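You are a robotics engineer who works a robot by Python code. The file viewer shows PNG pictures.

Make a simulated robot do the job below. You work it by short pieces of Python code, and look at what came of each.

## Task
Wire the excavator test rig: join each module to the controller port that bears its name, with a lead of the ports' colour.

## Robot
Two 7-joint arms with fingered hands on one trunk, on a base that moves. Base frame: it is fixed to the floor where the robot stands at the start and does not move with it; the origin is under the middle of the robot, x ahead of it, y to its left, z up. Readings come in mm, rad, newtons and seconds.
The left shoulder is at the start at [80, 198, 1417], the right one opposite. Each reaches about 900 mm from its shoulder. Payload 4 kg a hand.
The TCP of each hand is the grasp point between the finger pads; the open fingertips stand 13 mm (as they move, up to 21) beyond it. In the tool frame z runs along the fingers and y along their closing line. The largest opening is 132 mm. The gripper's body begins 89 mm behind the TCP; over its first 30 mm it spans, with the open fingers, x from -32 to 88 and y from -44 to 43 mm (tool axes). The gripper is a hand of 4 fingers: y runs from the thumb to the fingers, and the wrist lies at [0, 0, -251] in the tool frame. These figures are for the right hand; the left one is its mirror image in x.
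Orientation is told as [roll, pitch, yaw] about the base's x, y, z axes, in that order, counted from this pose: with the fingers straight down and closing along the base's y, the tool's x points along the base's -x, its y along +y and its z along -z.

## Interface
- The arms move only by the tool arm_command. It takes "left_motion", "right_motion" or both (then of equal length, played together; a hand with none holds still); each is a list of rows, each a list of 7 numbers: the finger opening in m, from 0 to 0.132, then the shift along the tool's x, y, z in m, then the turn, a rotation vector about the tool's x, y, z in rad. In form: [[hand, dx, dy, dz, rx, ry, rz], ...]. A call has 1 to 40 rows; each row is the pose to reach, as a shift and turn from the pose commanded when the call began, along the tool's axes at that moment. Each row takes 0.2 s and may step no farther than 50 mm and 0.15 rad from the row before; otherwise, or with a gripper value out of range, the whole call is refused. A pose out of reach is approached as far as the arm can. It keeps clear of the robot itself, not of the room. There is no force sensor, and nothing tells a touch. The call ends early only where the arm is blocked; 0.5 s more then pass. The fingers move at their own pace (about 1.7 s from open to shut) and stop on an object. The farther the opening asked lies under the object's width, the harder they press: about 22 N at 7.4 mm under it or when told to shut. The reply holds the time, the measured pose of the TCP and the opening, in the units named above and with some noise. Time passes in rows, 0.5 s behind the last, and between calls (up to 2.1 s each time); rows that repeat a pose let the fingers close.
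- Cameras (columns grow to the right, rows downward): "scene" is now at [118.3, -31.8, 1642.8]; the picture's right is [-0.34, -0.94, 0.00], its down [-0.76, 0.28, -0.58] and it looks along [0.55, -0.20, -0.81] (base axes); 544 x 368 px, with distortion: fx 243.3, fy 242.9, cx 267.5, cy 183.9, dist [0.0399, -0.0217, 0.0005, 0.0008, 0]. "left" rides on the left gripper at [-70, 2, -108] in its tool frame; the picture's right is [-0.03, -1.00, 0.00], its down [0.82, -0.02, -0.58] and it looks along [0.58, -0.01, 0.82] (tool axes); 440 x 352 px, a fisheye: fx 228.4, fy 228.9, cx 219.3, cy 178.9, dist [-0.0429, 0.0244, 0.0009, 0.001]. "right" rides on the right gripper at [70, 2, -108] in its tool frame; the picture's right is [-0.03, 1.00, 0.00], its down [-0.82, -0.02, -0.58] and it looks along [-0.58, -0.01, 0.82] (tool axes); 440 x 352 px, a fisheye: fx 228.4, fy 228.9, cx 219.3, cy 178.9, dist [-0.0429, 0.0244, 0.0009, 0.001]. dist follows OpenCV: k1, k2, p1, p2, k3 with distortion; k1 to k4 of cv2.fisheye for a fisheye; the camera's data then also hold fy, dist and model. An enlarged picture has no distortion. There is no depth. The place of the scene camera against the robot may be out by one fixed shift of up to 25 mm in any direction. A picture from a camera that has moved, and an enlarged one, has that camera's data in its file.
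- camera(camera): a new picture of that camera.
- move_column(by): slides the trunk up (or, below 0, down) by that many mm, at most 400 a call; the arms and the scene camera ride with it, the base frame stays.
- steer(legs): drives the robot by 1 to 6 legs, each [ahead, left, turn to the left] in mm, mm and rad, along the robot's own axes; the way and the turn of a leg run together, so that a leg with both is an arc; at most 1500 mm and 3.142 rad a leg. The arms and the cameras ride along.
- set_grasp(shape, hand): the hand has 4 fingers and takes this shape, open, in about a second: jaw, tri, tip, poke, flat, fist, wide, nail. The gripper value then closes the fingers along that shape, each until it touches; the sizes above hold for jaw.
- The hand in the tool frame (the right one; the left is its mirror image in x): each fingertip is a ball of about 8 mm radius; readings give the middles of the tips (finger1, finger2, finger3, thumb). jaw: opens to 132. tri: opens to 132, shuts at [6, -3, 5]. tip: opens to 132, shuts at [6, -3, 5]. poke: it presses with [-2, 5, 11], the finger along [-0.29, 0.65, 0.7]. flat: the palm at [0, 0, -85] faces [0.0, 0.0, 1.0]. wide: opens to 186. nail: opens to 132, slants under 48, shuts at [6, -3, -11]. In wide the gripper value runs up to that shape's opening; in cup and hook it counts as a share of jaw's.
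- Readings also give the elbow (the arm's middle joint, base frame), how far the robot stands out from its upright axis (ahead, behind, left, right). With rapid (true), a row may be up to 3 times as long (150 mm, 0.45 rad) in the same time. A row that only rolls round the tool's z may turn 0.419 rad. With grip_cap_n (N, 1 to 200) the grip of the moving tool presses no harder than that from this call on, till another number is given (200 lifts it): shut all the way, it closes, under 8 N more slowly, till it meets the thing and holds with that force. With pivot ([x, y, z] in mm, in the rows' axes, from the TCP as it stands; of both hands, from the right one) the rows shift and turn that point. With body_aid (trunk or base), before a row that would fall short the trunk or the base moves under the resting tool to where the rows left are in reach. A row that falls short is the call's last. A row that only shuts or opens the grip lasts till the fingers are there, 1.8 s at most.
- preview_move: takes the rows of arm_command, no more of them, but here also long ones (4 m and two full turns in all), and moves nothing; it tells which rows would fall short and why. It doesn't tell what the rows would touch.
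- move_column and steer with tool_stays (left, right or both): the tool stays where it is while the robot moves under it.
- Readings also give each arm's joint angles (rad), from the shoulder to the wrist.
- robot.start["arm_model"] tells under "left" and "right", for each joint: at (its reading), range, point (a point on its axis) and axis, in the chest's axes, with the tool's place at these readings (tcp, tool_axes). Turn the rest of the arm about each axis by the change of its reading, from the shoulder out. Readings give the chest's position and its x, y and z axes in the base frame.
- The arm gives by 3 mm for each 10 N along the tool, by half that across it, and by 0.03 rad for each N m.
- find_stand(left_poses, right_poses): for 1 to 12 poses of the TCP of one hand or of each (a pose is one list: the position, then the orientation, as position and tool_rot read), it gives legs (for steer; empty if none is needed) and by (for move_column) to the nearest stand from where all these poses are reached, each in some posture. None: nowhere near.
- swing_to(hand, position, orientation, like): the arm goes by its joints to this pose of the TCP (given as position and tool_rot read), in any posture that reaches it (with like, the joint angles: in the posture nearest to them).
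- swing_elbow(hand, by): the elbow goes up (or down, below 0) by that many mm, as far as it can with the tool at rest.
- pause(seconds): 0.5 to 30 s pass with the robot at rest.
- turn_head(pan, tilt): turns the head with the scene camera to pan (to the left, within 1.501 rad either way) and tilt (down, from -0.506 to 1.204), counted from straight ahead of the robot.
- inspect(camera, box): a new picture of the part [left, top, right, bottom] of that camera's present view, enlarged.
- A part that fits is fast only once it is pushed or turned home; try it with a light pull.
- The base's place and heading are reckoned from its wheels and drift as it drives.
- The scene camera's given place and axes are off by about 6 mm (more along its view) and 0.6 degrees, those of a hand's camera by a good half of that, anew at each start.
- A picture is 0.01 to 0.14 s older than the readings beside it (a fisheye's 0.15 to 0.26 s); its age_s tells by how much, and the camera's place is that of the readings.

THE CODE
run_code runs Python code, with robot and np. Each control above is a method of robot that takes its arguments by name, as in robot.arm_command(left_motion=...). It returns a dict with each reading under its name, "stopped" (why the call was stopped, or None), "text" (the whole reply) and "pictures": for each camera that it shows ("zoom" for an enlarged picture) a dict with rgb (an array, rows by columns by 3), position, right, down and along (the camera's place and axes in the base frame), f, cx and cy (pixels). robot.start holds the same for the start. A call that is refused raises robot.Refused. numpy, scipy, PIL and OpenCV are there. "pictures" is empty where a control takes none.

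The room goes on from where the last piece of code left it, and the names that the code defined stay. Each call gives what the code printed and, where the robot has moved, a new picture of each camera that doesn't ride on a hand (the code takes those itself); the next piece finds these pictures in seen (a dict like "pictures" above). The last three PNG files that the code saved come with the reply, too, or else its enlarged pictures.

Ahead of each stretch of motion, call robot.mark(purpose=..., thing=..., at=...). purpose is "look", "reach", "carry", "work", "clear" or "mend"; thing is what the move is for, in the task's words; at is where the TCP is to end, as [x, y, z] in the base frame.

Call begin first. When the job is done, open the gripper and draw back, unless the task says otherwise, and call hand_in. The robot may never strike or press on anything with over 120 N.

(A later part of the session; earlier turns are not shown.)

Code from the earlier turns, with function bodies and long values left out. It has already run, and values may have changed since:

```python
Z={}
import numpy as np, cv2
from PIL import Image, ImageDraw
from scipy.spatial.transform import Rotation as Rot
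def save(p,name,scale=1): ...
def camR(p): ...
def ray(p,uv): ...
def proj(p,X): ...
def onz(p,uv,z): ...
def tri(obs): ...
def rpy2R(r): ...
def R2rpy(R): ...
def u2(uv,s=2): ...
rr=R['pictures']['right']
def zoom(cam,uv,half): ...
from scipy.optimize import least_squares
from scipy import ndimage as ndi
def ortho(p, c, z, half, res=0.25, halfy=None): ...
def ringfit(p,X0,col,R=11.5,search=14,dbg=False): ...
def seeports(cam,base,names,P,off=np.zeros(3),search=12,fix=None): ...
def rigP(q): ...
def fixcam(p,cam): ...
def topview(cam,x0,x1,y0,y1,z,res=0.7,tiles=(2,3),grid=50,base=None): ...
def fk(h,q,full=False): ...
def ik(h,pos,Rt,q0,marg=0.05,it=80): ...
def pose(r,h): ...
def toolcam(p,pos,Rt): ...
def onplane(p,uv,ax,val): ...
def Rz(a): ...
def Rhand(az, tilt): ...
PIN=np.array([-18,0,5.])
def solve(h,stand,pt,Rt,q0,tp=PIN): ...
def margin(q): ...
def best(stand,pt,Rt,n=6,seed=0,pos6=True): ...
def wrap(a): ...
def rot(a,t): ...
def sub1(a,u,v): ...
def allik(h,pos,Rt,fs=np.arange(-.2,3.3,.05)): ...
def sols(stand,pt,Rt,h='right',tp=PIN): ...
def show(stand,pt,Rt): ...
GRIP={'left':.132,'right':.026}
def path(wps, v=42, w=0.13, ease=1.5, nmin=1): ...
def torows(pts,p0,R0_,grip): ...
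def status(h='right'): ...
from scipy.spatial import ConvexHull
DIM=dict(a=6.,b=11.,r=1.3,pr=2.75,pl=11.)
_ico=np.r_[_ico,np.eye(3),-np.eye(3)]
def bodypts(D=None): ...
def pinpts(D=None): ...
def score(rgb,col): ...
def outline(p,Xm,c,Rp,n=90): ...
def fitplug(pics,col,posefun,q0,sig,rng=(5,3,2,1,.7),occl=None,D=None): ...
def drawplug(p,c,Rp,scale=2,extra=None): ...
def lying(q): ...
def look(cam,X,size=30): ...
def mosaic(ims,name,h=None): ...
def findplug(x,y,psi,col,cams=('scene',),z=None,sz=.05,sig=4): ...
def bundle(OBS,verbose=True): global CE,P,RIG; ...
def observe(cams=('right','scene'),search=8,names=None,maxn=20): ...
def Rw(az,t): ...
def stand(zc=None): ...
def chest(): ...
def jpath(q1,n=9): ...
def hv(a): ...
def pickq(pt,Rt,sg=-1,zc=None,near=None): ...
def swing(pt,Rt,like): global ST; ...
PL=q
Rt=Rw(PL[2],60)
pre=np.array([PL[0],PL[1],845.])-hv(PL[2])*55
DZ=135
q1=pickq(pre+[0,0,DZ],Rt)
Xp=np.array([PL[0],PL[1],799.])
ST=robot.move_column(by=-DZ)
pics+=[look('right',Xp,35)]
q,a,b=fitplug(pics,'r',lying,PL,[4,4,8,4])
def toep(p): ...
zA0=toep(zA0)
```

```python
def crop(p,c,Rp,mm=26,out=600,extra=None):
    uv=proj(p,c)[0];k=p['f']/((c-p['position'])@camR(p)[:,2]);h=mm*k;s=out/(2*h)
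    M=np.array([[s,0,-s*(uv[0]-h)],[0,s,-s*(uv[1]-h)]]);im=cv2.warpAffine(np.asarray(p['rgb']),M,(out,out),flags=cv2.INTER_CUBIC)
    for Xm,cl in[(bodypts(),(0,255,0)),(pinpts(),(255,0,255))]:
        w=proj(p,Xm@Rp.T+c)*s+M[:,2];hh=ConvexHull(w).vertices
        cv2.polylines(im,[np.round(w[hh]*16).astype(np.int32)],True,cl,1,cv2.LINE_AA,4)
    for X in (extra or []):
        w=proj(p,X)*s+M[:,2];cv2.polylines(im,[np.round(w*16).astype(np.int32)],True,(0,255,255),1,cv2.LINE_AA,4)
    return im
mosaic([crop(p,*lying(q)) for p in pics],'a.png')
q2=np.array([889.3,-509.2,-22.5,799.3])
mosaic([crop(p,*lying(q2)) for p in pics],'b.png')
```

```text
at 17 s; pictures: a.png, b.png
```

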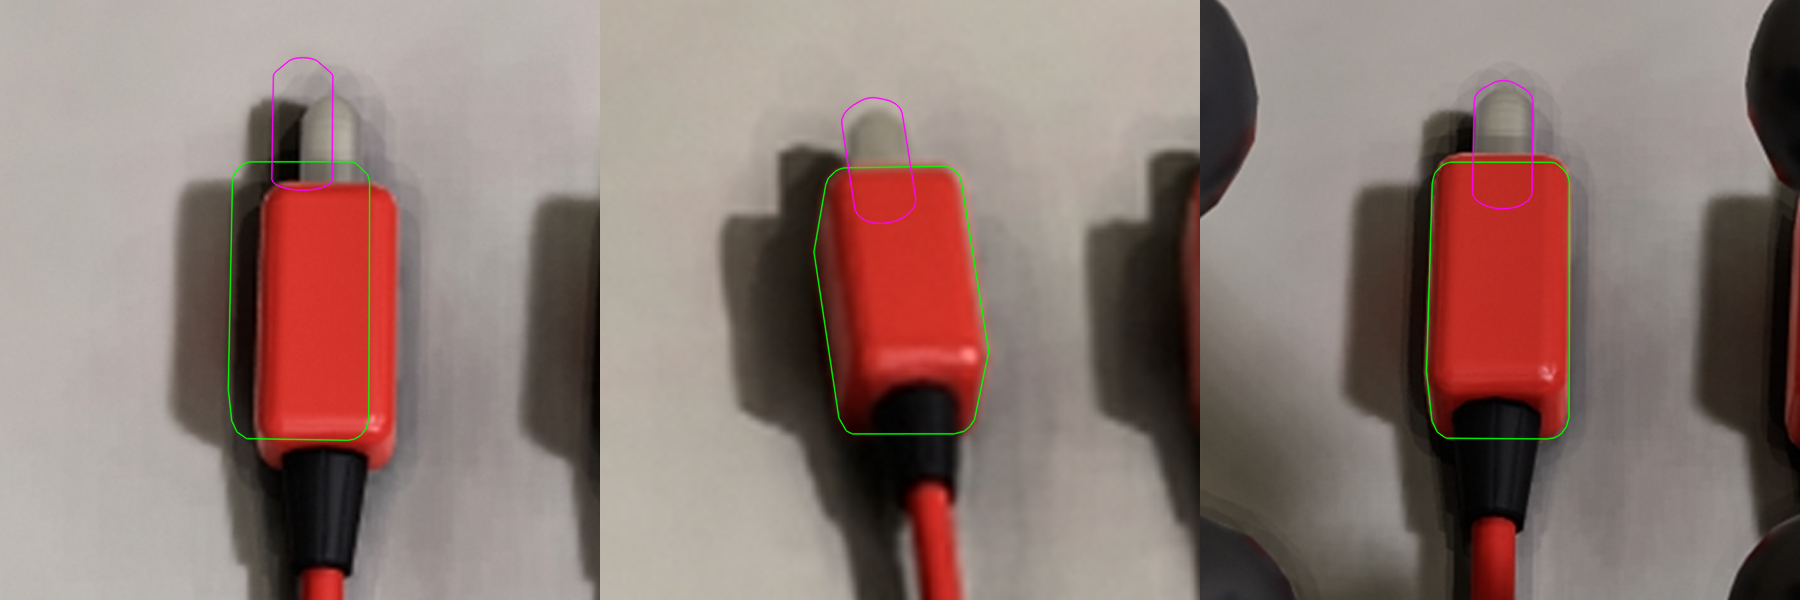

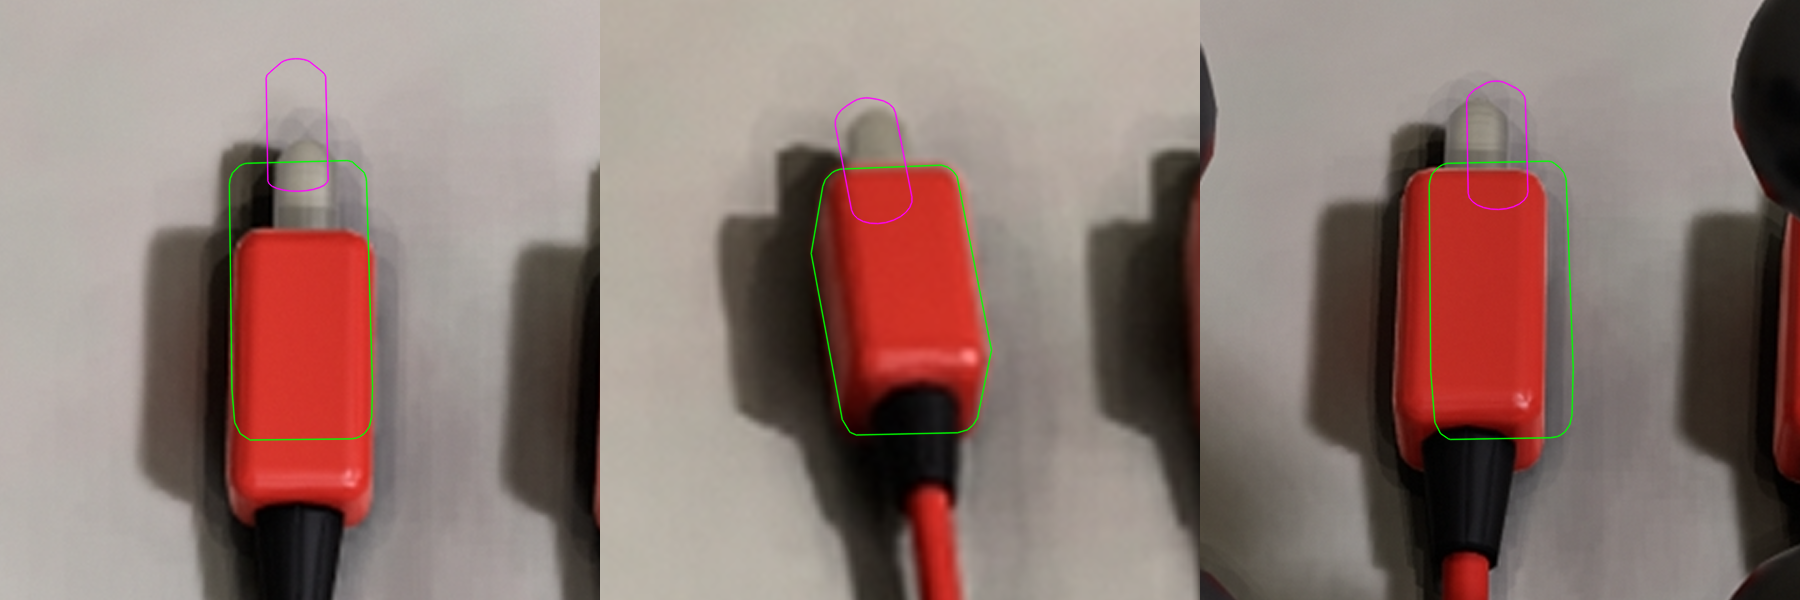

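```python
p3=look('right',Xp,35)
np.set_printoptions(precision=2)
for p in [pics[0],pics[2],p3]:print(p['position'],np.round(p['along'],4).tolist(),np.round(p['right'],4).tolist(),p['age_s'])
for p in [pics[0],pics[2],p3,pics[1]]:
    for z in (799,803):print(z,fitplug([p],'r',lying,[886.5,-507,-24,z],[4,4,8,.01]))
r=robot.camera(camera='right');print(r.keys(),r['text'])
```

```text
[ 784.77 -466.69 1112.51] [0.3944, -0.1475, -0.907] [-0.395, -0.9184, -0.0224] 0.229
[ 785.57 -466.79  978.91] [0.3946, -0.1477, -0.9069] [-0.3967, -0.9176, -0.0232] 0.252
[ 785.57 -466.79  978.91] [0.3946, -0.1477, -0.9069] [-0.3967, -0.9176, -0.0232] 0.252
799 (array([ 883.6 , -506.99,  -24.7 ,  799.  ]), 67, 86)
803 (array([ 882.24, -506.39,  -24.78,  803.  ]), 67, 89)
799 (array([ 889.92, -506.91,  -26.41,  799.  ]), 52, 84)
803 (array([ 887.2 , -505.88,  -25.33,  803.  ]), 64, 79)
799 (array([ 889.92, -506.89,  -26.51,  799.  ]), 53, 84)
803 (array([ 887.21, -505.88,  -25.31,  803.  ]), 63, 78)
799 (array([ 889.55, -509.36,  -22.76,  799.  ]), 59, 81)
803 (array([ 886.7 , -507.02,  -23.06,  803.  ]), 60, 81)
dict_keys(['stopped', 'text', 'taken', 'pictures']) taken
at 17 s; pictures: 230_zoom.png
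```

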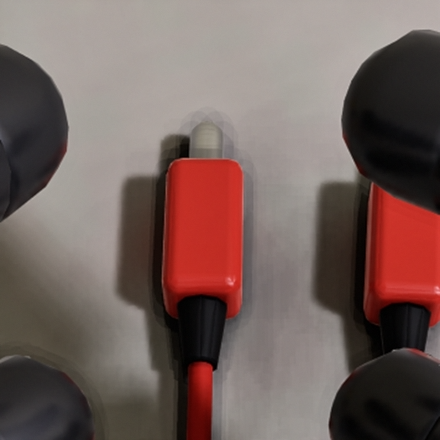

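```python
ST=robot.pause(seconds=0.5);status()
p3=look('right',Xp,35);print(p3['position'],np.round(p3['along'],4).tolist())
for z in (799,803):print(z,fitplug([p3],'r',lying,[886.5,-507,-24,z],[4,4,8,.01]))
print(fitplug([p3],'r',lying,[886.5,-507,-24,802],[4,4,8,10]))
pr_,Rr_=pose(ST,'right')
hc=toolcam(fixcam(robot.inspect(camera='right',box=[150,100,290,230])['pictures']['zoom'],'right'),pr_,Rr_)
im=cv2.resize(np.asarray(hc['rgb']),None,fx=2,fy=2,interpolation=cv2.INTER_CUBIC)
w=ST['right_gripper_width']/2+8
for c in [(18,w,5),(-18,w,5),(-18,-w,5),(18,-w,5)]:
    uv=(proj(hc,np.array(c)+8*_ico)+.5)*2-.5;cv2.polylines(im,[np.round(uv[ConvexHull(uv).vertices]*16).astype(np.int32)],True,(0,255,0),1,cv2.LINE_AA,4)
save(im,'a.png');print(hc['position'],ST['right_fingertips'])
```

```text
t 17.6 stop None right [844.3, -489.9, 862.8] [-0.001, 1.049, 2.746] w 25.4 q [0.361, -0.019, 0.675, 0.991, 0.278, -0.698, 1.641]
[ 785.77 -466.89  978.51] [0.3944, -0.1476, -0.907]
799 (array([ 889.58, -506.14,  -26.14,  799.  ]), 53, 83)
803 (array([ 886.89, -505.14,  -24.97,  803.  ]), 65, 77)
(array([ 881.9 , -503.05,  -25.05,  810.64]), 73, 81)
[  68.97    1.21 -112.19] [[17.8, 20.5, 4.9], [-18.4, 20.9, 5.0], [-18.3, -20.8, 4.7], [17.6, -21.4, 5.6]]
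at 18 s; pictures: scene, a.png
```

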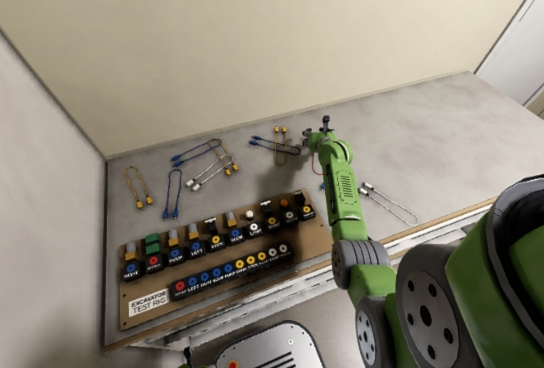

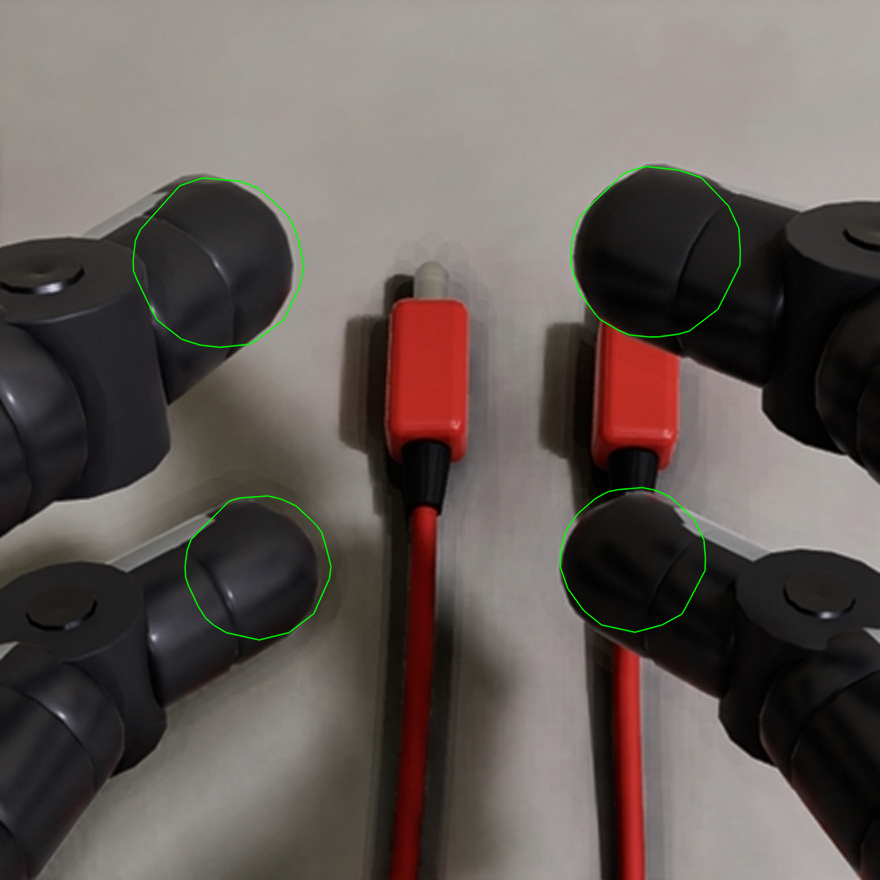

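```python
raw=robot.camera(camera='right')['pictures']['right'];t=toolcam(raw,pr_,Rr_);print(t['position'],np.round(t['along'],4).tolist(),np.round(t['right'],4).tolist())
t=toolcam(rr,*pose(robot.start,'right'));print(t['position'],np.round(t['along'],4).tolist(),np.round(t['right'],4).tolist())
zB0=toep(fixcam(Z['b'],'scene'))
lst=[(888,-507,-24,'r'),(996,-405,-25,'y'),(981,-435,-25,'y'),(968,-284,42,'b'),(990,-308,42,'b')]
HP=[look('right',np.array([x,y,800.]),30) for x,y,_,_ in lst];SP=[look('scene',np.array([x,y,800.]),30) for x,y,_,_ in lst]
for z in(798,802):
    print(z)
    for (x,y,psi,col),h_,s_ in zip(lst,HP,SP):
        o=[fitplug([p],col,lying,[x,y,psi,z],[4,4,8,.01]) for p in(h_,s_,zB0)];print([(np.round(k[0][:3],1).tolist(),k[1]) for k in o])
```

```text
[  69.03    1.34 -109.25] [-0.577, -0.0144, 0.8166] [-0.0264, 0.9997, -0.001]
[  69.6     1.24 -107.8 ] [-0.5768, -0.0132, 0.8168] [-0.0243, 0.9997, -0.0009]
798
Traceback (most recent call last):
  File "code28", line 10, in <module>
    o=[fitplug([p],col,lying,[x,y,psi,z],[4,4,8,.01]) for p in(h_,s_,zB0)];print([(np.round(k[0][:3],1).tolist(),k[1]) for k in o])
       ~~~~~~~^^^^^^^^^^^^^^^^^^^^^^^^^^^^^^^^^^^^^^^
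ValueError: need at least one array to concatenate
at 18 s; pictures: 253_zoom.png, 255_zoom.png, 257_zoom.png
```

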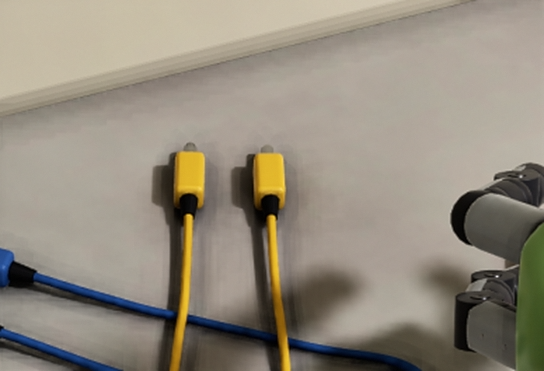

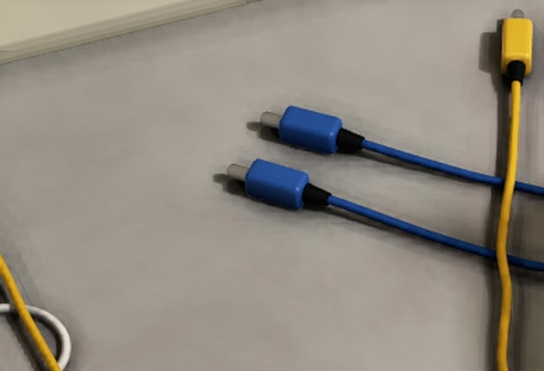

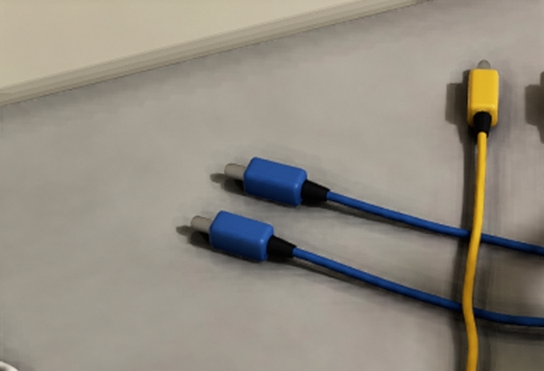

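```python
src=open('/workdir/plug.py').read().replace("r=np.concatenate([((proj","r=np.concatenate([np.zeros(0)]+[((proj")
open('/workdir/plug.py','w').write(src);D_=dict(DIM);exec(src);DIM.update(D_)
for z in(798,802):
    print(z)
    for (x,y,psi,col),h_,s_ in zip(lst,HP,SP):
        o=[fitplug([p],col,lying,[x,y,psi,z],[4,4,8,.01]) for p in(h_,s_,zB0)];print([(np.round(k[0][:3],1).tolist(),k[1]) for k in o])
for a_,b_ in[(6,11),(6,12),(6.25,11.5),(6.25,12),(6.5,12)]:
    D=dict(DIM,a=a_,b=b_);print(a_,b_,fitplug([p3],'r',lying,[886.5,-506,-24,802],[4,4,8,10],D=D),[fitplug([s_],k[3],lying,list(k[:3])+[800],[4,4,8,.01],D=D)[1] for k,s_ in zip(lst[1:],SP[1:])])
```

```text
798
[([890.3, -506.4, -26.4], 50), ([888.0, -507.0, -24.0], 0), ([893.1, -509.6, -22.0], 56)]
[([1002.0, -398.2, -26.7], 46), ([999.6, -406.3, -24.1], 46), ([1000.5, -404.6, -37.6], 37)]
[([984.6, -432.5, -16.6], 11), ([984.3, -435.4, -21.2], 49), ([985.2, -434.2, -20.1], 33)]
[([970.2, -285.1, 52.4], 10), ([969.6, -284.9, 42.1], 74), ([969.7, -284.0, 42.8], 50)]
[([984.1, -315.8, 25.6], 13), ([991.5, -309.1, 44.2], 70), ([991.9, -308.4, 40.1], 39)]
802
[([887.6, -505.4, -25.3], 62), ([888.0, -507.0, -24.0], 0), ([889.5, -507.2, -22.1], 57)]
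[([997.1, -399.4, -28.0], 62), ([995.6, -404.2, -24.4], 45), ([996.4, -402.7, -37.8], 39)]
[([979.3, -434.0, -19.9], 11), ([980.3, -433.1, -21.6], 48), ([981.0, -432.0, -19.6], 34)]
[([972.0, -281.7, 52.9], 11), ([965.8, -283.6, 42.2], 71), ([966.0, -282.8, 44.2], 55)]
[([994.6, -309.5, 42.0], 9), ([987.6, -307.6, 44.1], 65), ([987.2, -306.7, 45.9], 44)]
6 11 (array([ 882.56, -503.31,  -24.99,  809.81]), 66, 81) [45, 50, 73, 61]
6 12 (array([ 885.54, -504.53,  -24.92,  803.99]), 75, 81) [48, 56, 63, 64]
6.25 11.5 (array([ 886.11, -504.62,  -25.  ,  803.42]), 68, 81) [67, 76, 45, 48]
6.25 12 (array([ 887.67, -505.25,  -25.2 ,  800.42]), 78, 82) [59, 67, 40, 40]
6.5 12 (array([ 890.33, -506.21,  -25.  ,  796.01]), 65, 81) [60, 66, 35, 36]
at 18 s; pictures: none, as the robot has not moved
```

```python
DIM.update(a=6.05,b=12,r=1.9,pr=2.6,pl=10.)
zb_=toep(fixcam(Z['rightb'],'right'))
ex=hv(np.degrees(RIG[3]));ey=np.cross([0,0,1],ex)
def vplane(p,o,y0,y1,z0,z1,res=.1,nm=None):
    ys=np.arange(y1,y0,-res);zs=np.arange(z1,z0,-res);Zz,Y=np.meshgrid(zs,ys,indexing='ij')
    X=np.array([o[0],o[1],0])+Y.reshape(-1,1)*ey+Zz.reshape(-1,1)*[0,0,1]
    uv=proj(p,X).reshape(Y.shape+(2,)).astype(np.float32);im=cv2.remap(np.asarray(p['rgb']),uv[...,0],uv[...,1],cv2.INTER_CUBIC);im=(255*(im/255.)**.55).astype(np.uint8)
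    im=Image.fromarray(im);d=ImageDraw.Draw(im,'RGBA')
    for z in range(int(z0),int(z1),5):d.line([(0,(z1-z)/res),(40,(z1-z)/res)],fill=(0,255,255,255));d.text((42,(z1-z)/res-5),str(z),fill=(255,0,0))
    return np.array(im)
ps=look('scene',P['mBUCKET']-ex*15,45)
im,xs,ys=ortho(ps,P['mBUCKET']-ex*8,P['mBUCKET'][2],40,.12);im=Image.fromarray((255*(im/255.)**.55).astype(np.uint8));d=ImageDraw.Draw(im,'RGBA')
for k in range(-40,31,10):
    for A,B in[(P['mBUCKET']+ex*k-ey*40,P['mBUCKET']+ex*k+ey*40),(P['mBUCKET']+ey*k-ex*50,P['mBUCKET']+ey*k+ex*30)]:
        d.line([((ys[0]-A[1])/.12,(xs[0]-A[0])/.12),((ys[0]-B[1])/.12,(xs[0]-B[0])/.12)],fill=(0,255,255,70))
im.save('a.png')
o=P['mBUCKET']-ex*31
mosaic([vplane(p,o,-30,30,790,845) for p in(zb_,ps)],'b.png')
pc=look('scene',P['cBEACON']-ex*45,55)
o=P['cBEACON']-ex*51
mosaic([vplane(p,o,-60,0,770,825) for p in(zb_,pc)],'c.png')
```

```text
at 18 s; pictures: a.png, b.png, c.png
```

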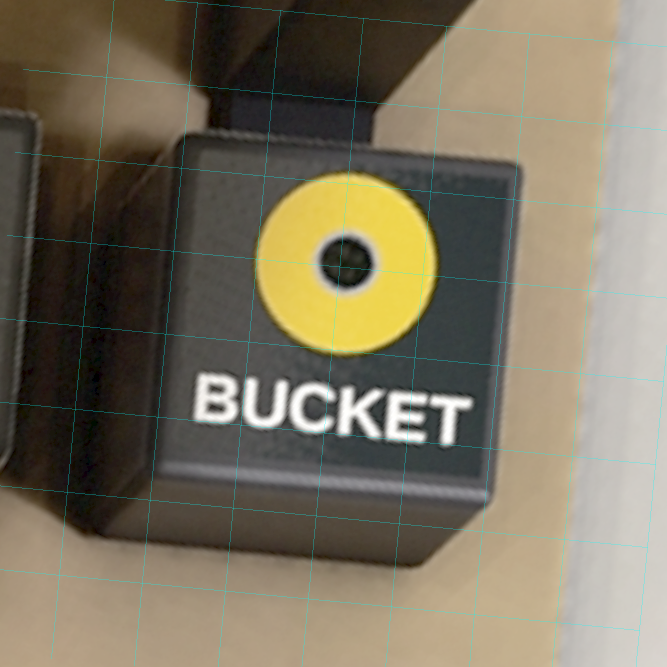

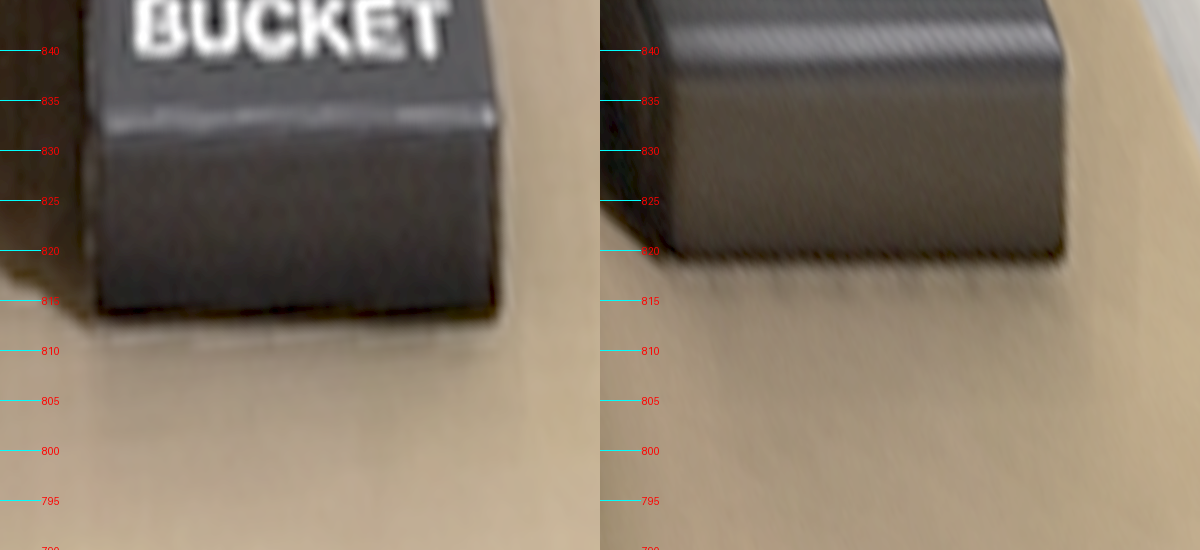

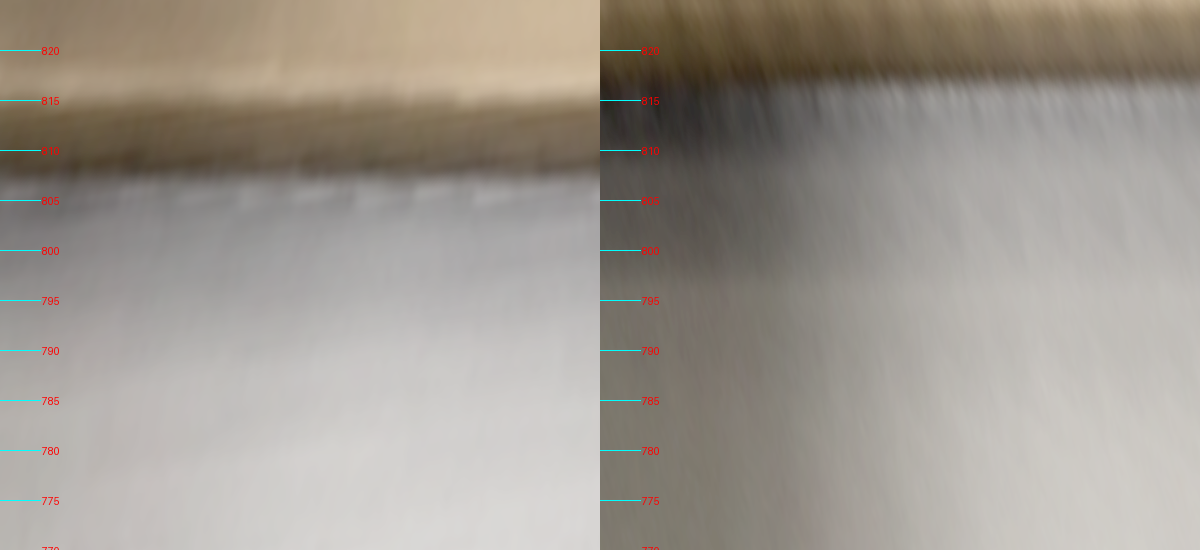

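```python
ZT=798.;ZP=804.
def cur():
    p,Rr=pose(ST,'right');return p+Rr@PIN,Rr
def mkrows(wps,grip=None,v=42,w=.13,ease=1.5,hold=1,nmin=1,start=None):
    p,Rr=start or cur();pts=path([(p,Rr)]+[(np.asarray(a,float),b) for a,b in wps],v,w,ease,nmin)
    pts=pts+[pts[-1]]*hold;pts=[(a-b@PIN,b,u) for a,b,u in pts]
    return torows(pts,p-Rr@PIN,Rr,GRIP['right'] if grip is None else grip)
def run(rows,**kw):
    global ST
    ST=robot.arm_command(right_motion=rows,**kw);GRIP['right']=rows[-1][0]
    t=[l for l in ST['text'].split('\n') if 'short' in l or 'block' in l];print('t',ST['time_s'],'n',len(rows),'stop',ST['stopped'],'pinch',cur()[0].round(1),'w',ST['right_gripper_width'],'q',np.round(ST['right_joint angles'],2).tolist(),*t)
def move(wps,grip=None,check=True,cap=None,**kw):
    rows=mkrows(wps,grip,**kw)
    if check:
        t=robot.preview_move(right_motion=rows)['text']
        if 'every row is in reach' not in t: raise RuntimeError(t)
    run(rows,**({'grip_cap_n':cap} if cap else {}))
PL,a,b=fitplug([p3],'r',lying,[886,-505,-25,ZP],[4,4,8,.01]);print(PL,a,b)
d=hv(PL[2]);Rt=Rw(PL[2],60);c=np.array([PL[0],PL[1],ZT+8])
robot.mark(purpose='reach',thing='red lead, first plug',at=(c-5*d-Rt@PIN).tolist())
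move([(c-30*d+[0,0,4],Rt)],grip=.019,v=15,hold=2)
p4=look('right',c,35)
print(fitplug([p4],'r',lying,PL,[4,4,8,.01]));print(fitplug([p4],'r',lying,PL,[4,4,8,10]));q=fitplug([p3,p4],'r',lying,PL,[4,4,8,10]);print(q)
mosaic([crop(p,*lying(q[0]),mm=40) for p in(p3,p4)],'a.png');print(ST['right_fingertips'])
```

```text
[ 885.53 -504.5   -25.02  804.  ] 78 81
t 19.1 n 7 stop None pinch [ 856.9 -492.   810.7] w 18.7 q [0.33, 0.1, 0.56, 0.86, 0.13, -0.56, 1.73]
(array([ 882.4 , -504.  ,  -25.64,  804.  ]), 73, 81)
(array([ 883.58, -504.54,  -25.39,  802.12]), 74, 80)
(array([ 882.57, -503.66,  -23.91,  808.32]), 97, 142)
[[18.0, 17.9, 4.6], [-17.8, 16.5, 5.5], [-18.1, -17.4, 5.6], [18.2, -18.4, 5.2]]
at 19 s; pictures: scene, a.png
```

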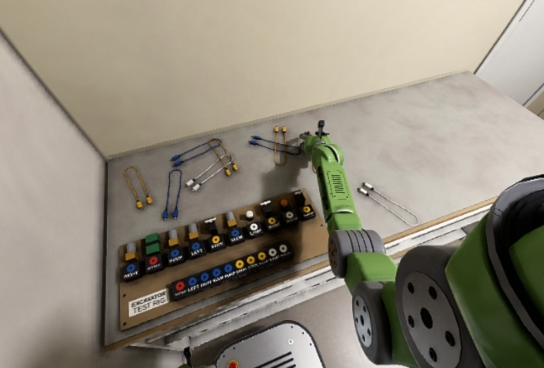

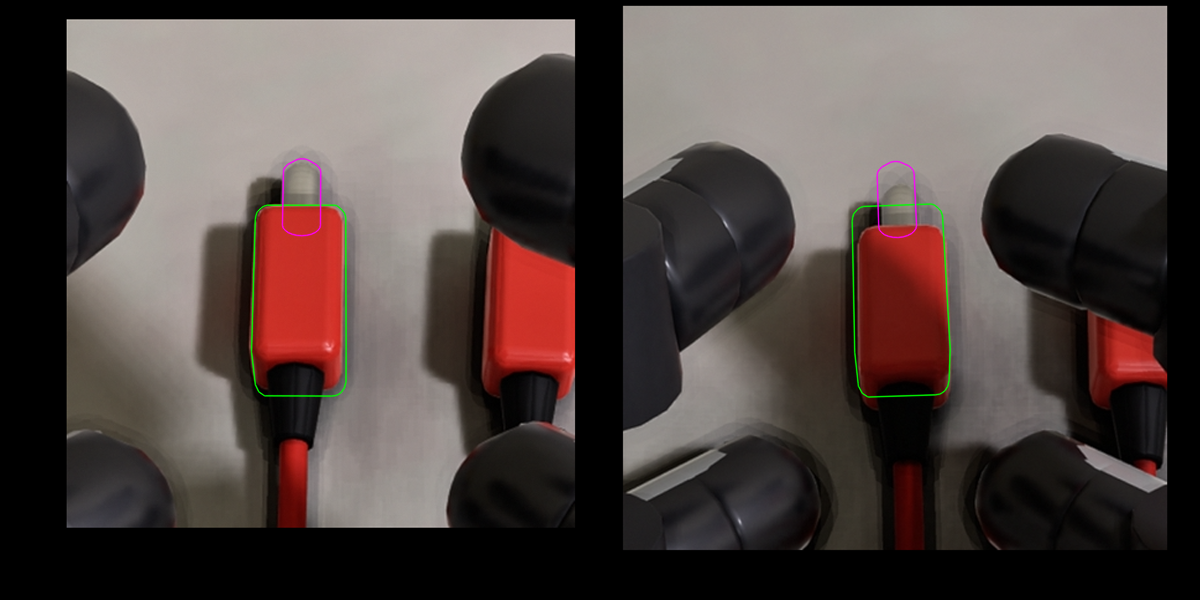

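```python
def rel():
    raw=robot.camera(camera='right')['pictures']['right'];t=toolcam(raw,*pose(ST,'right'));return t['position'],np.round(t['along'],4).tolist(),raw['position']
print(rel())
ST=robot.pause(seconds=0.5);status();print(rel())
p5=look('right',c,35)
print(fitplug([p5],'r',lying,PL,[4,4,8,.01]));print(fitplug([p5],'r',lying,PL,[4,4,8,10]))
cc,Rc=chest();pf,Rf=fk('right',ST['right_joint angles']);print(cc+Rc@pf)
```

```text
(array([  68.23,    0.99, -109.41]), [-0.5786, -0.0143, 0.8155], array([ 805.6, -469.6,  942.6]))
t 19.6 stop None right [860.9, -494.1, 828.9] [-0.004, 1.044, 2.701] w 18.7 q [0.333, 0.103, 0.565, 0.86, 0.131, -0.56, 1.73]
(array([  67.97,    0.99, -109.49]), [-0.5764, -0.0153, 0.8171], array([ 805.6, -469.6,  942.7]))
(array([ 883.27, -503.86,  -25.1 ,  804.  ]), 78, 81)
(array([ 883.67, -504.05,  -25.04,  803.33]), 74, 81)
[ 858.2  -493.93  828.72]
at 20 s; pictures: scene, 271_zoom.png
```

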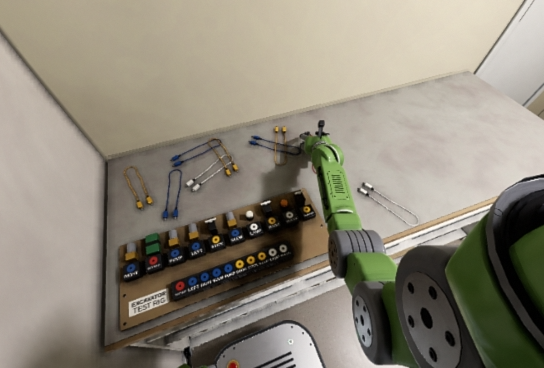

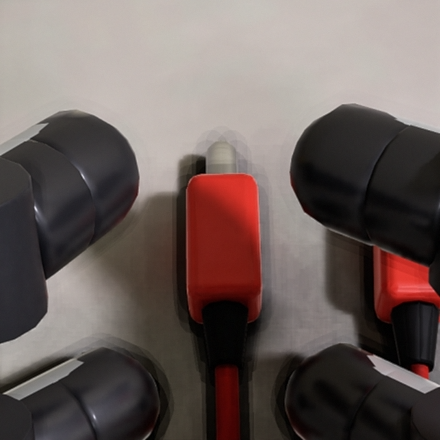

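```python
RM=camR(toolcam(fixcam(rr,'right'),*pose(robot.start,'right')))   # camera axes in the tool frame
def intool(p,tm):
    p=dict(p);p['position']=np.array(tm,float);p['right'],p['down'],p['along']=RM.T;return p
zt=robot.inspect(camera='right',box=[165,110,275,220])['pictures']['zoom']
def tipfit(zt,w,tm0):
    g=ndi.gaussian_filter(np.asarray(zt['rgb']).astype(float).mean(2),.8);g=np.log(g+15)
    q=np.r_[tm0,8,w,w,-w,-w];xs=[18,-18,-18,18]
    def outl(q,i,th):
        C=np.array([xs[i],q[4+i],5.]);v=C-q[:3];D=np.linalg.norm(v);v/=D;a=np.array([0,-np.sign(q[4+i]),0.]);a-=v*(a@v);a/=np.linalg.norm(a);b=np.cross(v,a)
        return C,np.outer(np.cos(th),a)+np.outer(np.sin(th),b)
    th=np.linspace(-1.25,1.25,40)
    for it in range(3):
        dat=[]
        for i in range(4):
            C,n=outl(q,i,th);rs=np.arange(-2,2,.04)+q[3];p=intool(zt,q[:3])
            uv=proj(p,(C+n[:,None]*rs[None,:,None]).reshape(-1,3)).reshape(len(th),-1,2);pr=ndi.map_coordinates(g,[uv[...,1],uv[...,0]],order=1)
            j=np.gradient(pr,axis=1).argmax(1);dat.append(uv[np.arange(len(th)),j])
        def res(q):
            r=[]
            for i in range(4):
                d=ray(intool(zt,q[:3]),dat[i]);r+=list(np.linalg.norm(np.cross(np.array([xs[i],q[4+i],5.])-q[:3],d),axis=1)-q[3])
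            return np.r_[r,(q[4:].sum())*1,(q[:3]-tm0)*.02]
        s=least_squares(res,q,loss='cauchy',f_scale=.15);q=s.x
    return q,np.median(np.abs(s.fun))
print(tipfit(zt,17.4,np.array([69,1.5,-111.])))
print(tipfit(hc,20.7,np.array([69,1.5,-111.])))
```

```text
(array([  67.71,    1.76, -109.15,    7.53,   17.07,   17.19,  -17.04,  -17.22]), np.float64(0.0654653091933346))
(array([  67.59,    1.47, -108.8 ,    7.52,   20.71,   20.67,  -20.83,  -20.55]), np.float64(0.0569869471243285))
at 20 s; pictures: 273_zoom.png
```

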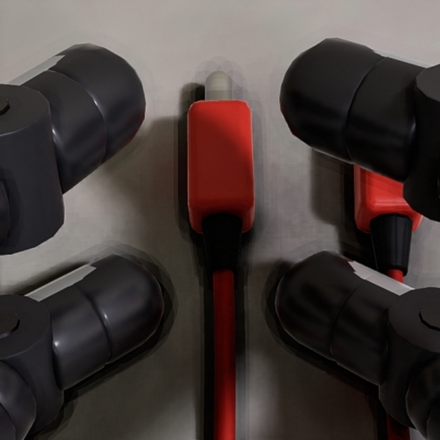

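```python
TM=np.array([67.65,1.6,-109.0])
def curc():
    b=fixcam(robot.camera(camera='right')['pictures']['right'],'right');Rr=camR(b)@RM.T
    Rr=Rot.from_matrix([Rr,cur()[1]]).mean().as_matrix()
    return b['position']+Rr@(PIN-TM),Rr
def hlook(Xt,size=30):
    # enlarged hand picture about a point given in the tool frame; camera placed in the tool frame
    b=intool(dict(rr),TM);uv=proj(b,Xt)[0];return intool(zoom('right',uv,max(18,b['f']*size/np.linalg.norm(Xt-TM))),TM)
def toworld(p,pin,Rr):
    p=dict(p);p['position']=pin+Rr@(p['position']-PIN)
    for k in('right','down','along'):p[k]=Rr@p[k]
    return p
pc_,Rc_=curc();print(pc_,cur()[0])
pw=toworld(hlook(Rc_.T@(np.array([883,-504,804])-pc_)+PIN,30),pc_,Rc_)
print(fitplug([pw],'r',lying,PL,[4,4,8,10]));PL,a,b=fitplug([pw],'r',lying,PL,[4,4,8,.7]);print(PL,a,b)
d=hv(PL[2]);Rt=Rw(PL[2],60);tgt=np.array([PL[0],PL[1],PL[3]+2.0])-5*d
st=(pc_,Rc_)
rows=mkrows([(tgt-14*d+[0,0,1.5],Rt),(tgt,Rt)],grip=.019,v=7,hold=1,start=st)
rows+=[[.004]+rows[-1][1:]]
run(rows,grip_cap_n=10);print(ST['right_fingertips'],curc()[0],tgt)
save(hlook(PIN+[8,0,3],38),'a.png',2)
```

```text
[ 854.47 -490.08  812.79] [ 856.63 -492.07  810.83]
(array([ 883.75, -504.22,  -25.  ,  803.07]), 79, 81)
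[ 883.57 -504.14  -24.95  803.38] 80 81
t 22.1 n 8 stop None pinch [ 881.8 -504.4  809.6] w 5.8 q [0.34, 0.25, 0.48, 0.74, 0.12, -0.49, 1.71]
[[18.3, 5.5, 3.1], [-18.4, 10.6, 5.7], [-18.2, -11.7, 4.7], [18.0, -6.7, 4.6]] [ 881.09 -502.53  811.2 ] [ 879.04 -502.03  805.38]
at 22 s; pictures: scene, a.png
```

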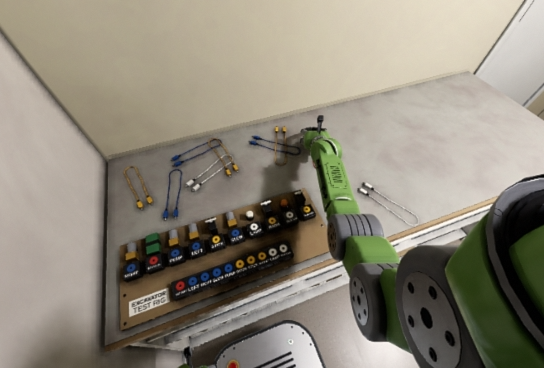

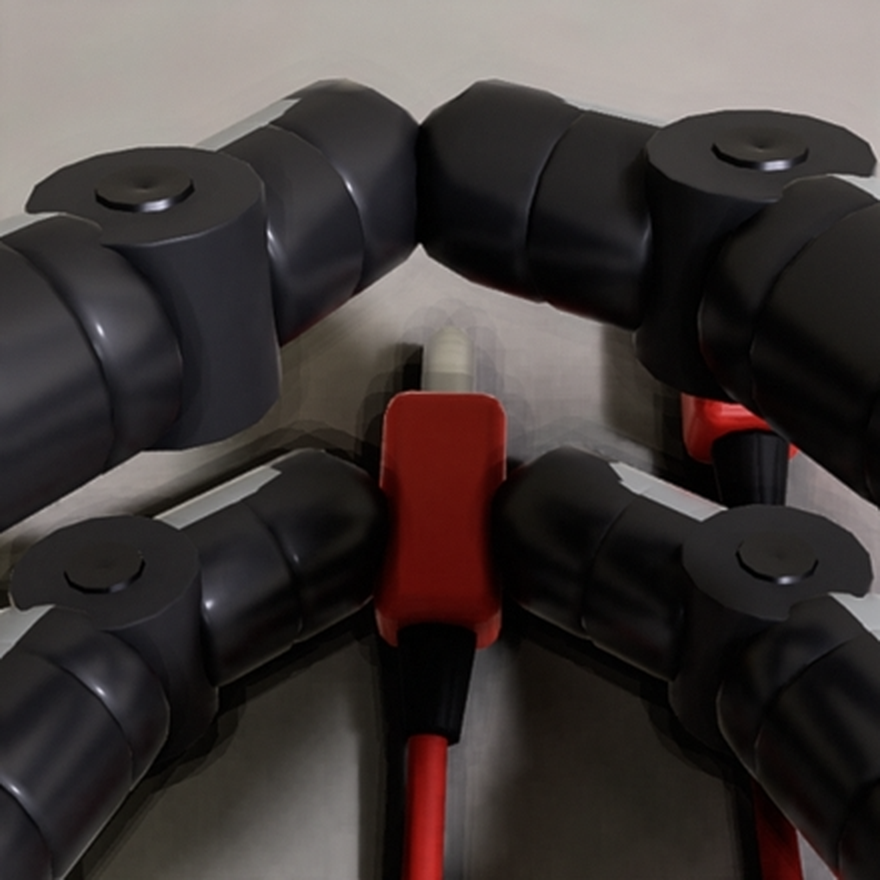

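```python
def inhand(q):
    # q: x,y,z of the body's middle in the tool frame, gamma (pin from z toward -x), side swing, roll (deg)
    g=np.radians(q[3]);u=np.array([-np.sin(g),0,np.cos(g)]);y=np.array([0,1.,0]);M=np.array([u,y,np.cross(u,y)]).T
    return np.array(q[:3],float),M@Rot.from_euler('zx',np.radians(q[4:6])).as_matrix()
def fingerocc(p,Xw):
    d=Xw-p['position'];d/=np.linalg.norm(d,axis=1)[:,None];o=np.zeros(len(Xw),bool)
    for C in ST['right_fingertips']:
        o|=np.linalg.norm(np.cross(np.array(C)-p['position'],d),axis=1)<8.8
    return o
ph=hlook(PIN+[4,0,6],28)
q,a,b=fitplug([ph],'r',inhand,[-15.5,0,9.3,-30,0,0],[5,2,5,8,4,4],occl=fingerocc);print(q,a,b)
pc_,Rc_=curc();cb,Rb=inhand(q);print('world',pc_+Rc_@(cb-PIN),Rc_@Rb[:,0])
ps=look('scene',pc_+[-30,10,0],90)
mosaic([crop(ph,*inhand(q),mm=26),ps['rgb']],'a.png',600)
save(robot.camera(camera='right')['pictures']['right'],'b.png',2);print(ST['text'])
```

```text
[-17.45   0.25   8.89   0.74   0.93   1.76] 42 46
world [ 884.29 -504.29  809.75] [ 0.78 -0.38 -0.51]
time_s: 22.1
left_position: [344.5, 173.6, 504.8]
left_tool_rot: [0.0, 0.003, -0.096]
left_gripper_width: 26.6
left_shape: jaw
left_fingertips: [[-18.2, 19.9, 5.1], [19.2, 20.0, 4.7], [18.1, -21.3, 4.8], [-17.7, -21.2, 4.3]]
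left_joint angles: [-0.009, -0.648, 0.126, 1.388, 2.871, 1.014, -1.833]
left_elbow: [133.5, 194.3, 982.0]
right_position: [885.9, -506.4, 827.7]
right_tool_rot: [-0.008, 1.054, 2.697]
right_gripper_width: 5.8
right_shape: tip
right_fingertips: [[18.3, 5.5, 3.1], [-18.4, 10.6, 5.7], [-18.2, -11.7, 4.7], [18.0, -6.7, 4.6]]
right_joint angles: [0.335, 0.251, 0.482, 0.742, 0.117, -0.487, 1.707]
right_elbow: [414.0, -288.0, 1016.4]
right joints allow a turn about the tool's z of: [1.222, -4.712]
trunk travel left (down, up): [-690.0, 150.0]
robot x, y, heading: [188.1, -6.0, -0.102]
stands out: [769.0, 275.0, 275.0, 470.0]
chest position: [190.6, -9.0, 1280.3]
chest axes: [[0.9954, -0.0954, -0.0004], [0.0954, 0.9954, -0.0002], [0.0004, 0.0001, 1.0]]
head pan, tilt: [-0.351, 0.946]
at 22 s; pictures: a.png, b.png
```

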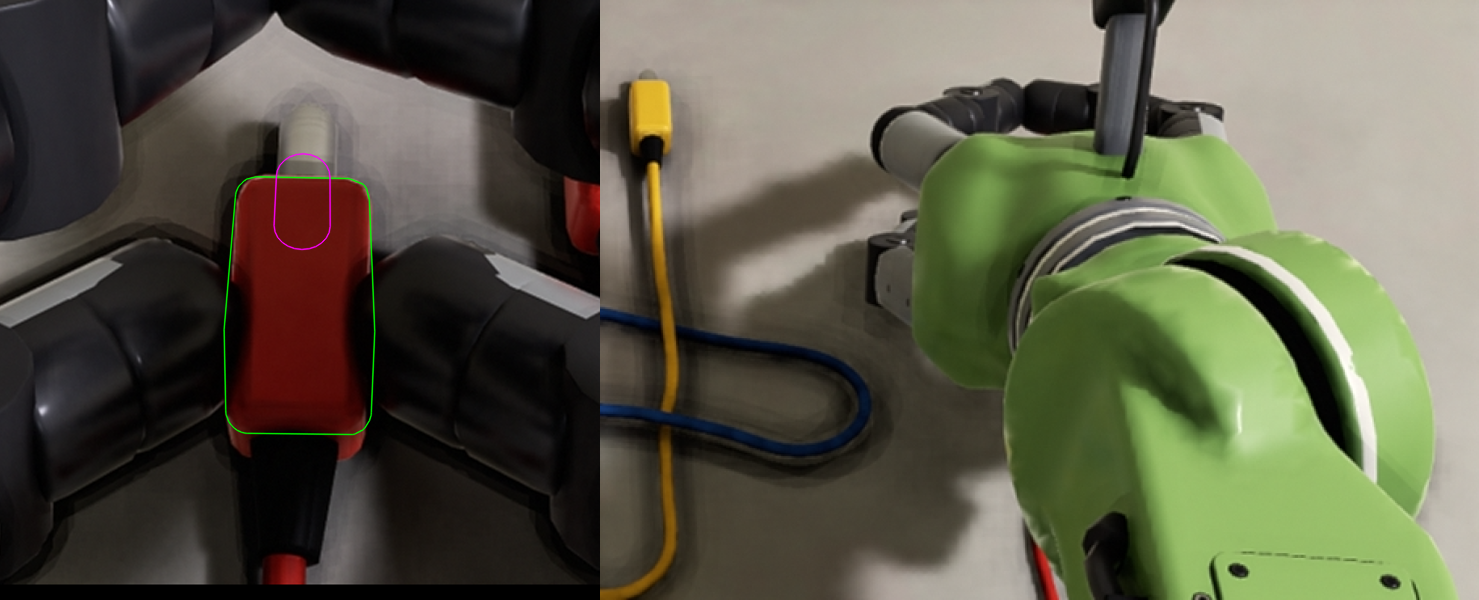

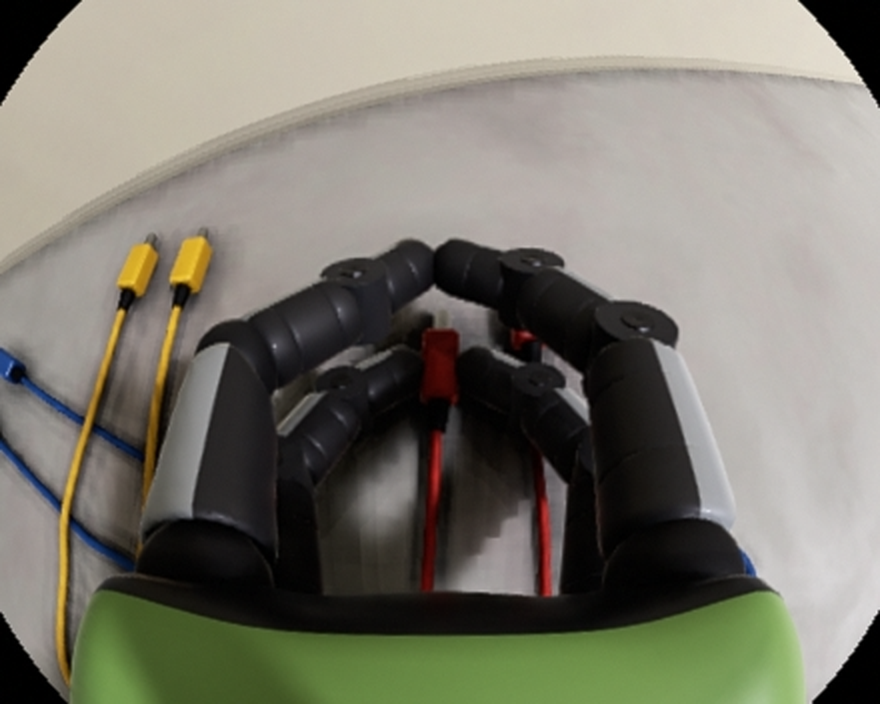

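```python
def bright(im,g=.6):return (255*(im/255.)**g).astype(np.uint8)
def score(rgb,col):
    f=np.asarray(rgb).astype(np.float32)+4
    if col=='w': return np.log(f.min(2))
    s={'r':f[...,0]-np.maximum(f[...,1],f[...,2]),'b':f[...,2]-f[...,0],'y':f[...,0]-f[...,2]}[col]
    return np.clip(s/(f.max(2)+12),0,.42)*2.4
q,a,b=fitplug([ph],'r',inhand,[-17.5,0,9.3,-30,0,0],[6,2,6,.5,4,4],rng=(3,2,1,.7),occl=fingerocc);print(q,a,b)
cb,Rb=inhand(q);print('world',pc_+Rc_@(cb-PIN),Rc_@Rb[:,0])
zz=robot.inspect(camera='right',box=[215,150,305,240])['pictures']['zoom']
mosaic([bright(crop(ph,*inhand(q),mm=26,out=800)),bright(cv2.resize(zz['rgb'],(800,800),interpolation=cv2.INTER_CUBIC),.5)],'a.png',800)
```

```text
[-21.87   0.06  12.27 -30.02   1.87   1.58] 43 45
world [ 885.07 -504.42  804.24] [ 0.89 -0.45  0.01]
at 22 s; pictures: a.png
```

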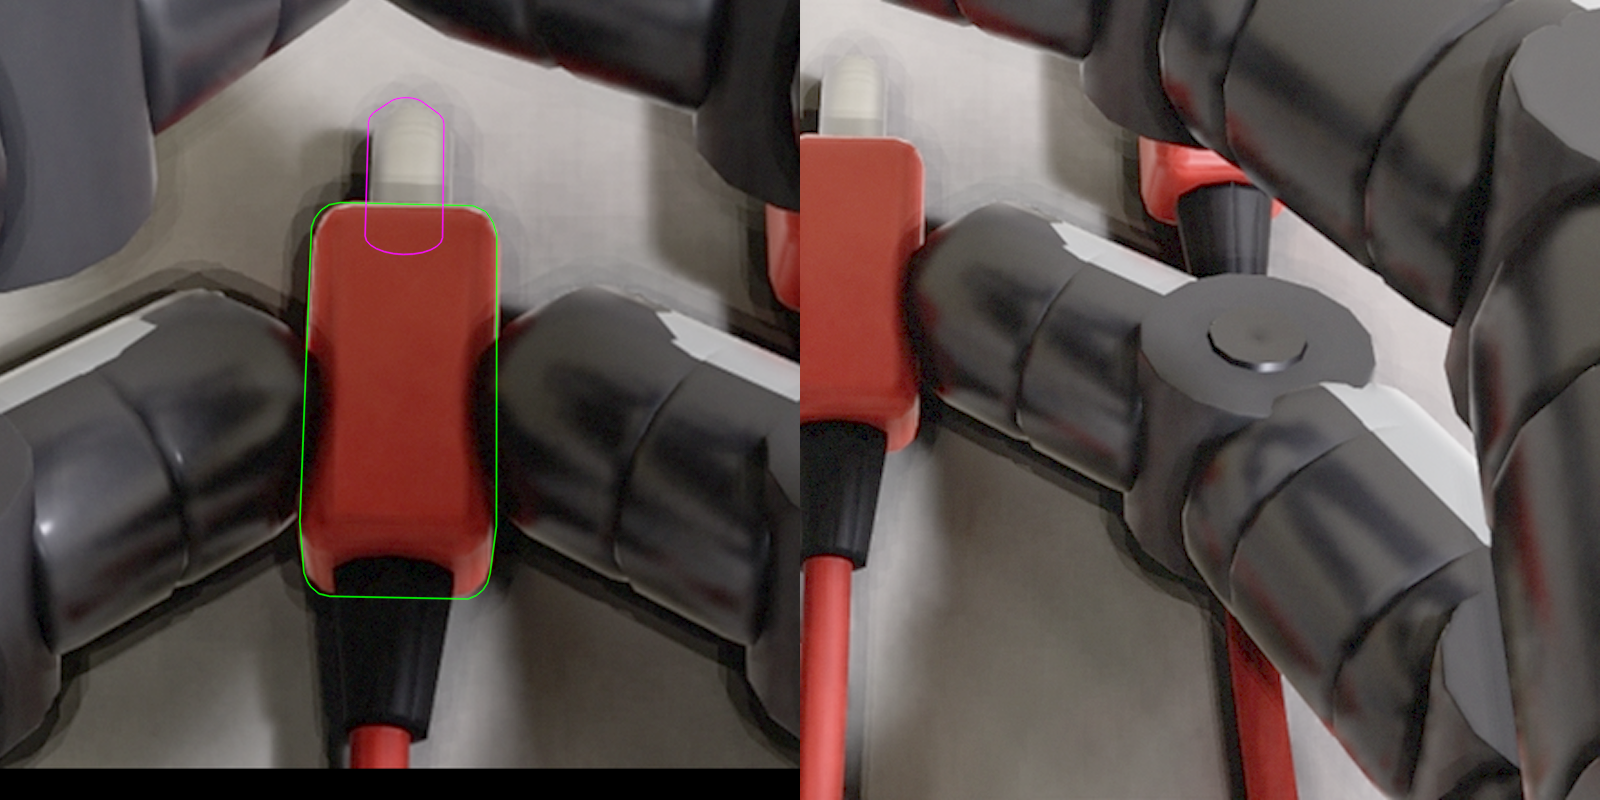

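```python
pc_,Rc_=curc();lft=hv(PL[2]+90)
robot.mark(purpose='carry',thing='red lead, first plug',at=(pc_+lft*25+[0,0,12]-Rc_@PIN).tolist())
rows=mkrows([(pc_+[0,0,14],Rc_),(pc_+[0,0,18]+lft*25,Rc_)],v=8,hold=2,start=(pc_,Rc_));run(rows)
print(curc()[0],ST['right_fingertips'])
ph=hlook(PIN+[2,0,6],28)
q,a,b=fitplug([ph],'r',inhand,[-21,0,12,-30,0,0],[6,2,6,2,4,4],rng=(3,2,1,.7),occl=fingerocc);print(q,a,b)
mosaic([bright(crop(ph,*inhand(q),mm=26,out=800)),cv2.resize(robot.camera(camera='right')['pictures']['right']['rgb'],(1000,800),interpolation=cv2.INTER_CUBIC)],'a.png',800)
```

```text
t 24.2 n 9 stop None pinch [ 892.4 -480.2  820.8] w 5.4 q [0.28, 0.23, 0.52, 0.77, 0.03, -0.55, 1.84]
[ 893.68 -478.74  822.8 ] [[18.0, 9.1, 5.6], [-17.8, 12.2, 6.3], [-18.2, -11.7, 4.7], [17.3, -10.4, 5.3]]
[-22.34   0.05  13.76 -30.12   0.04   1.34] 46 48
at 24 s; pictures: scene, a.png
```

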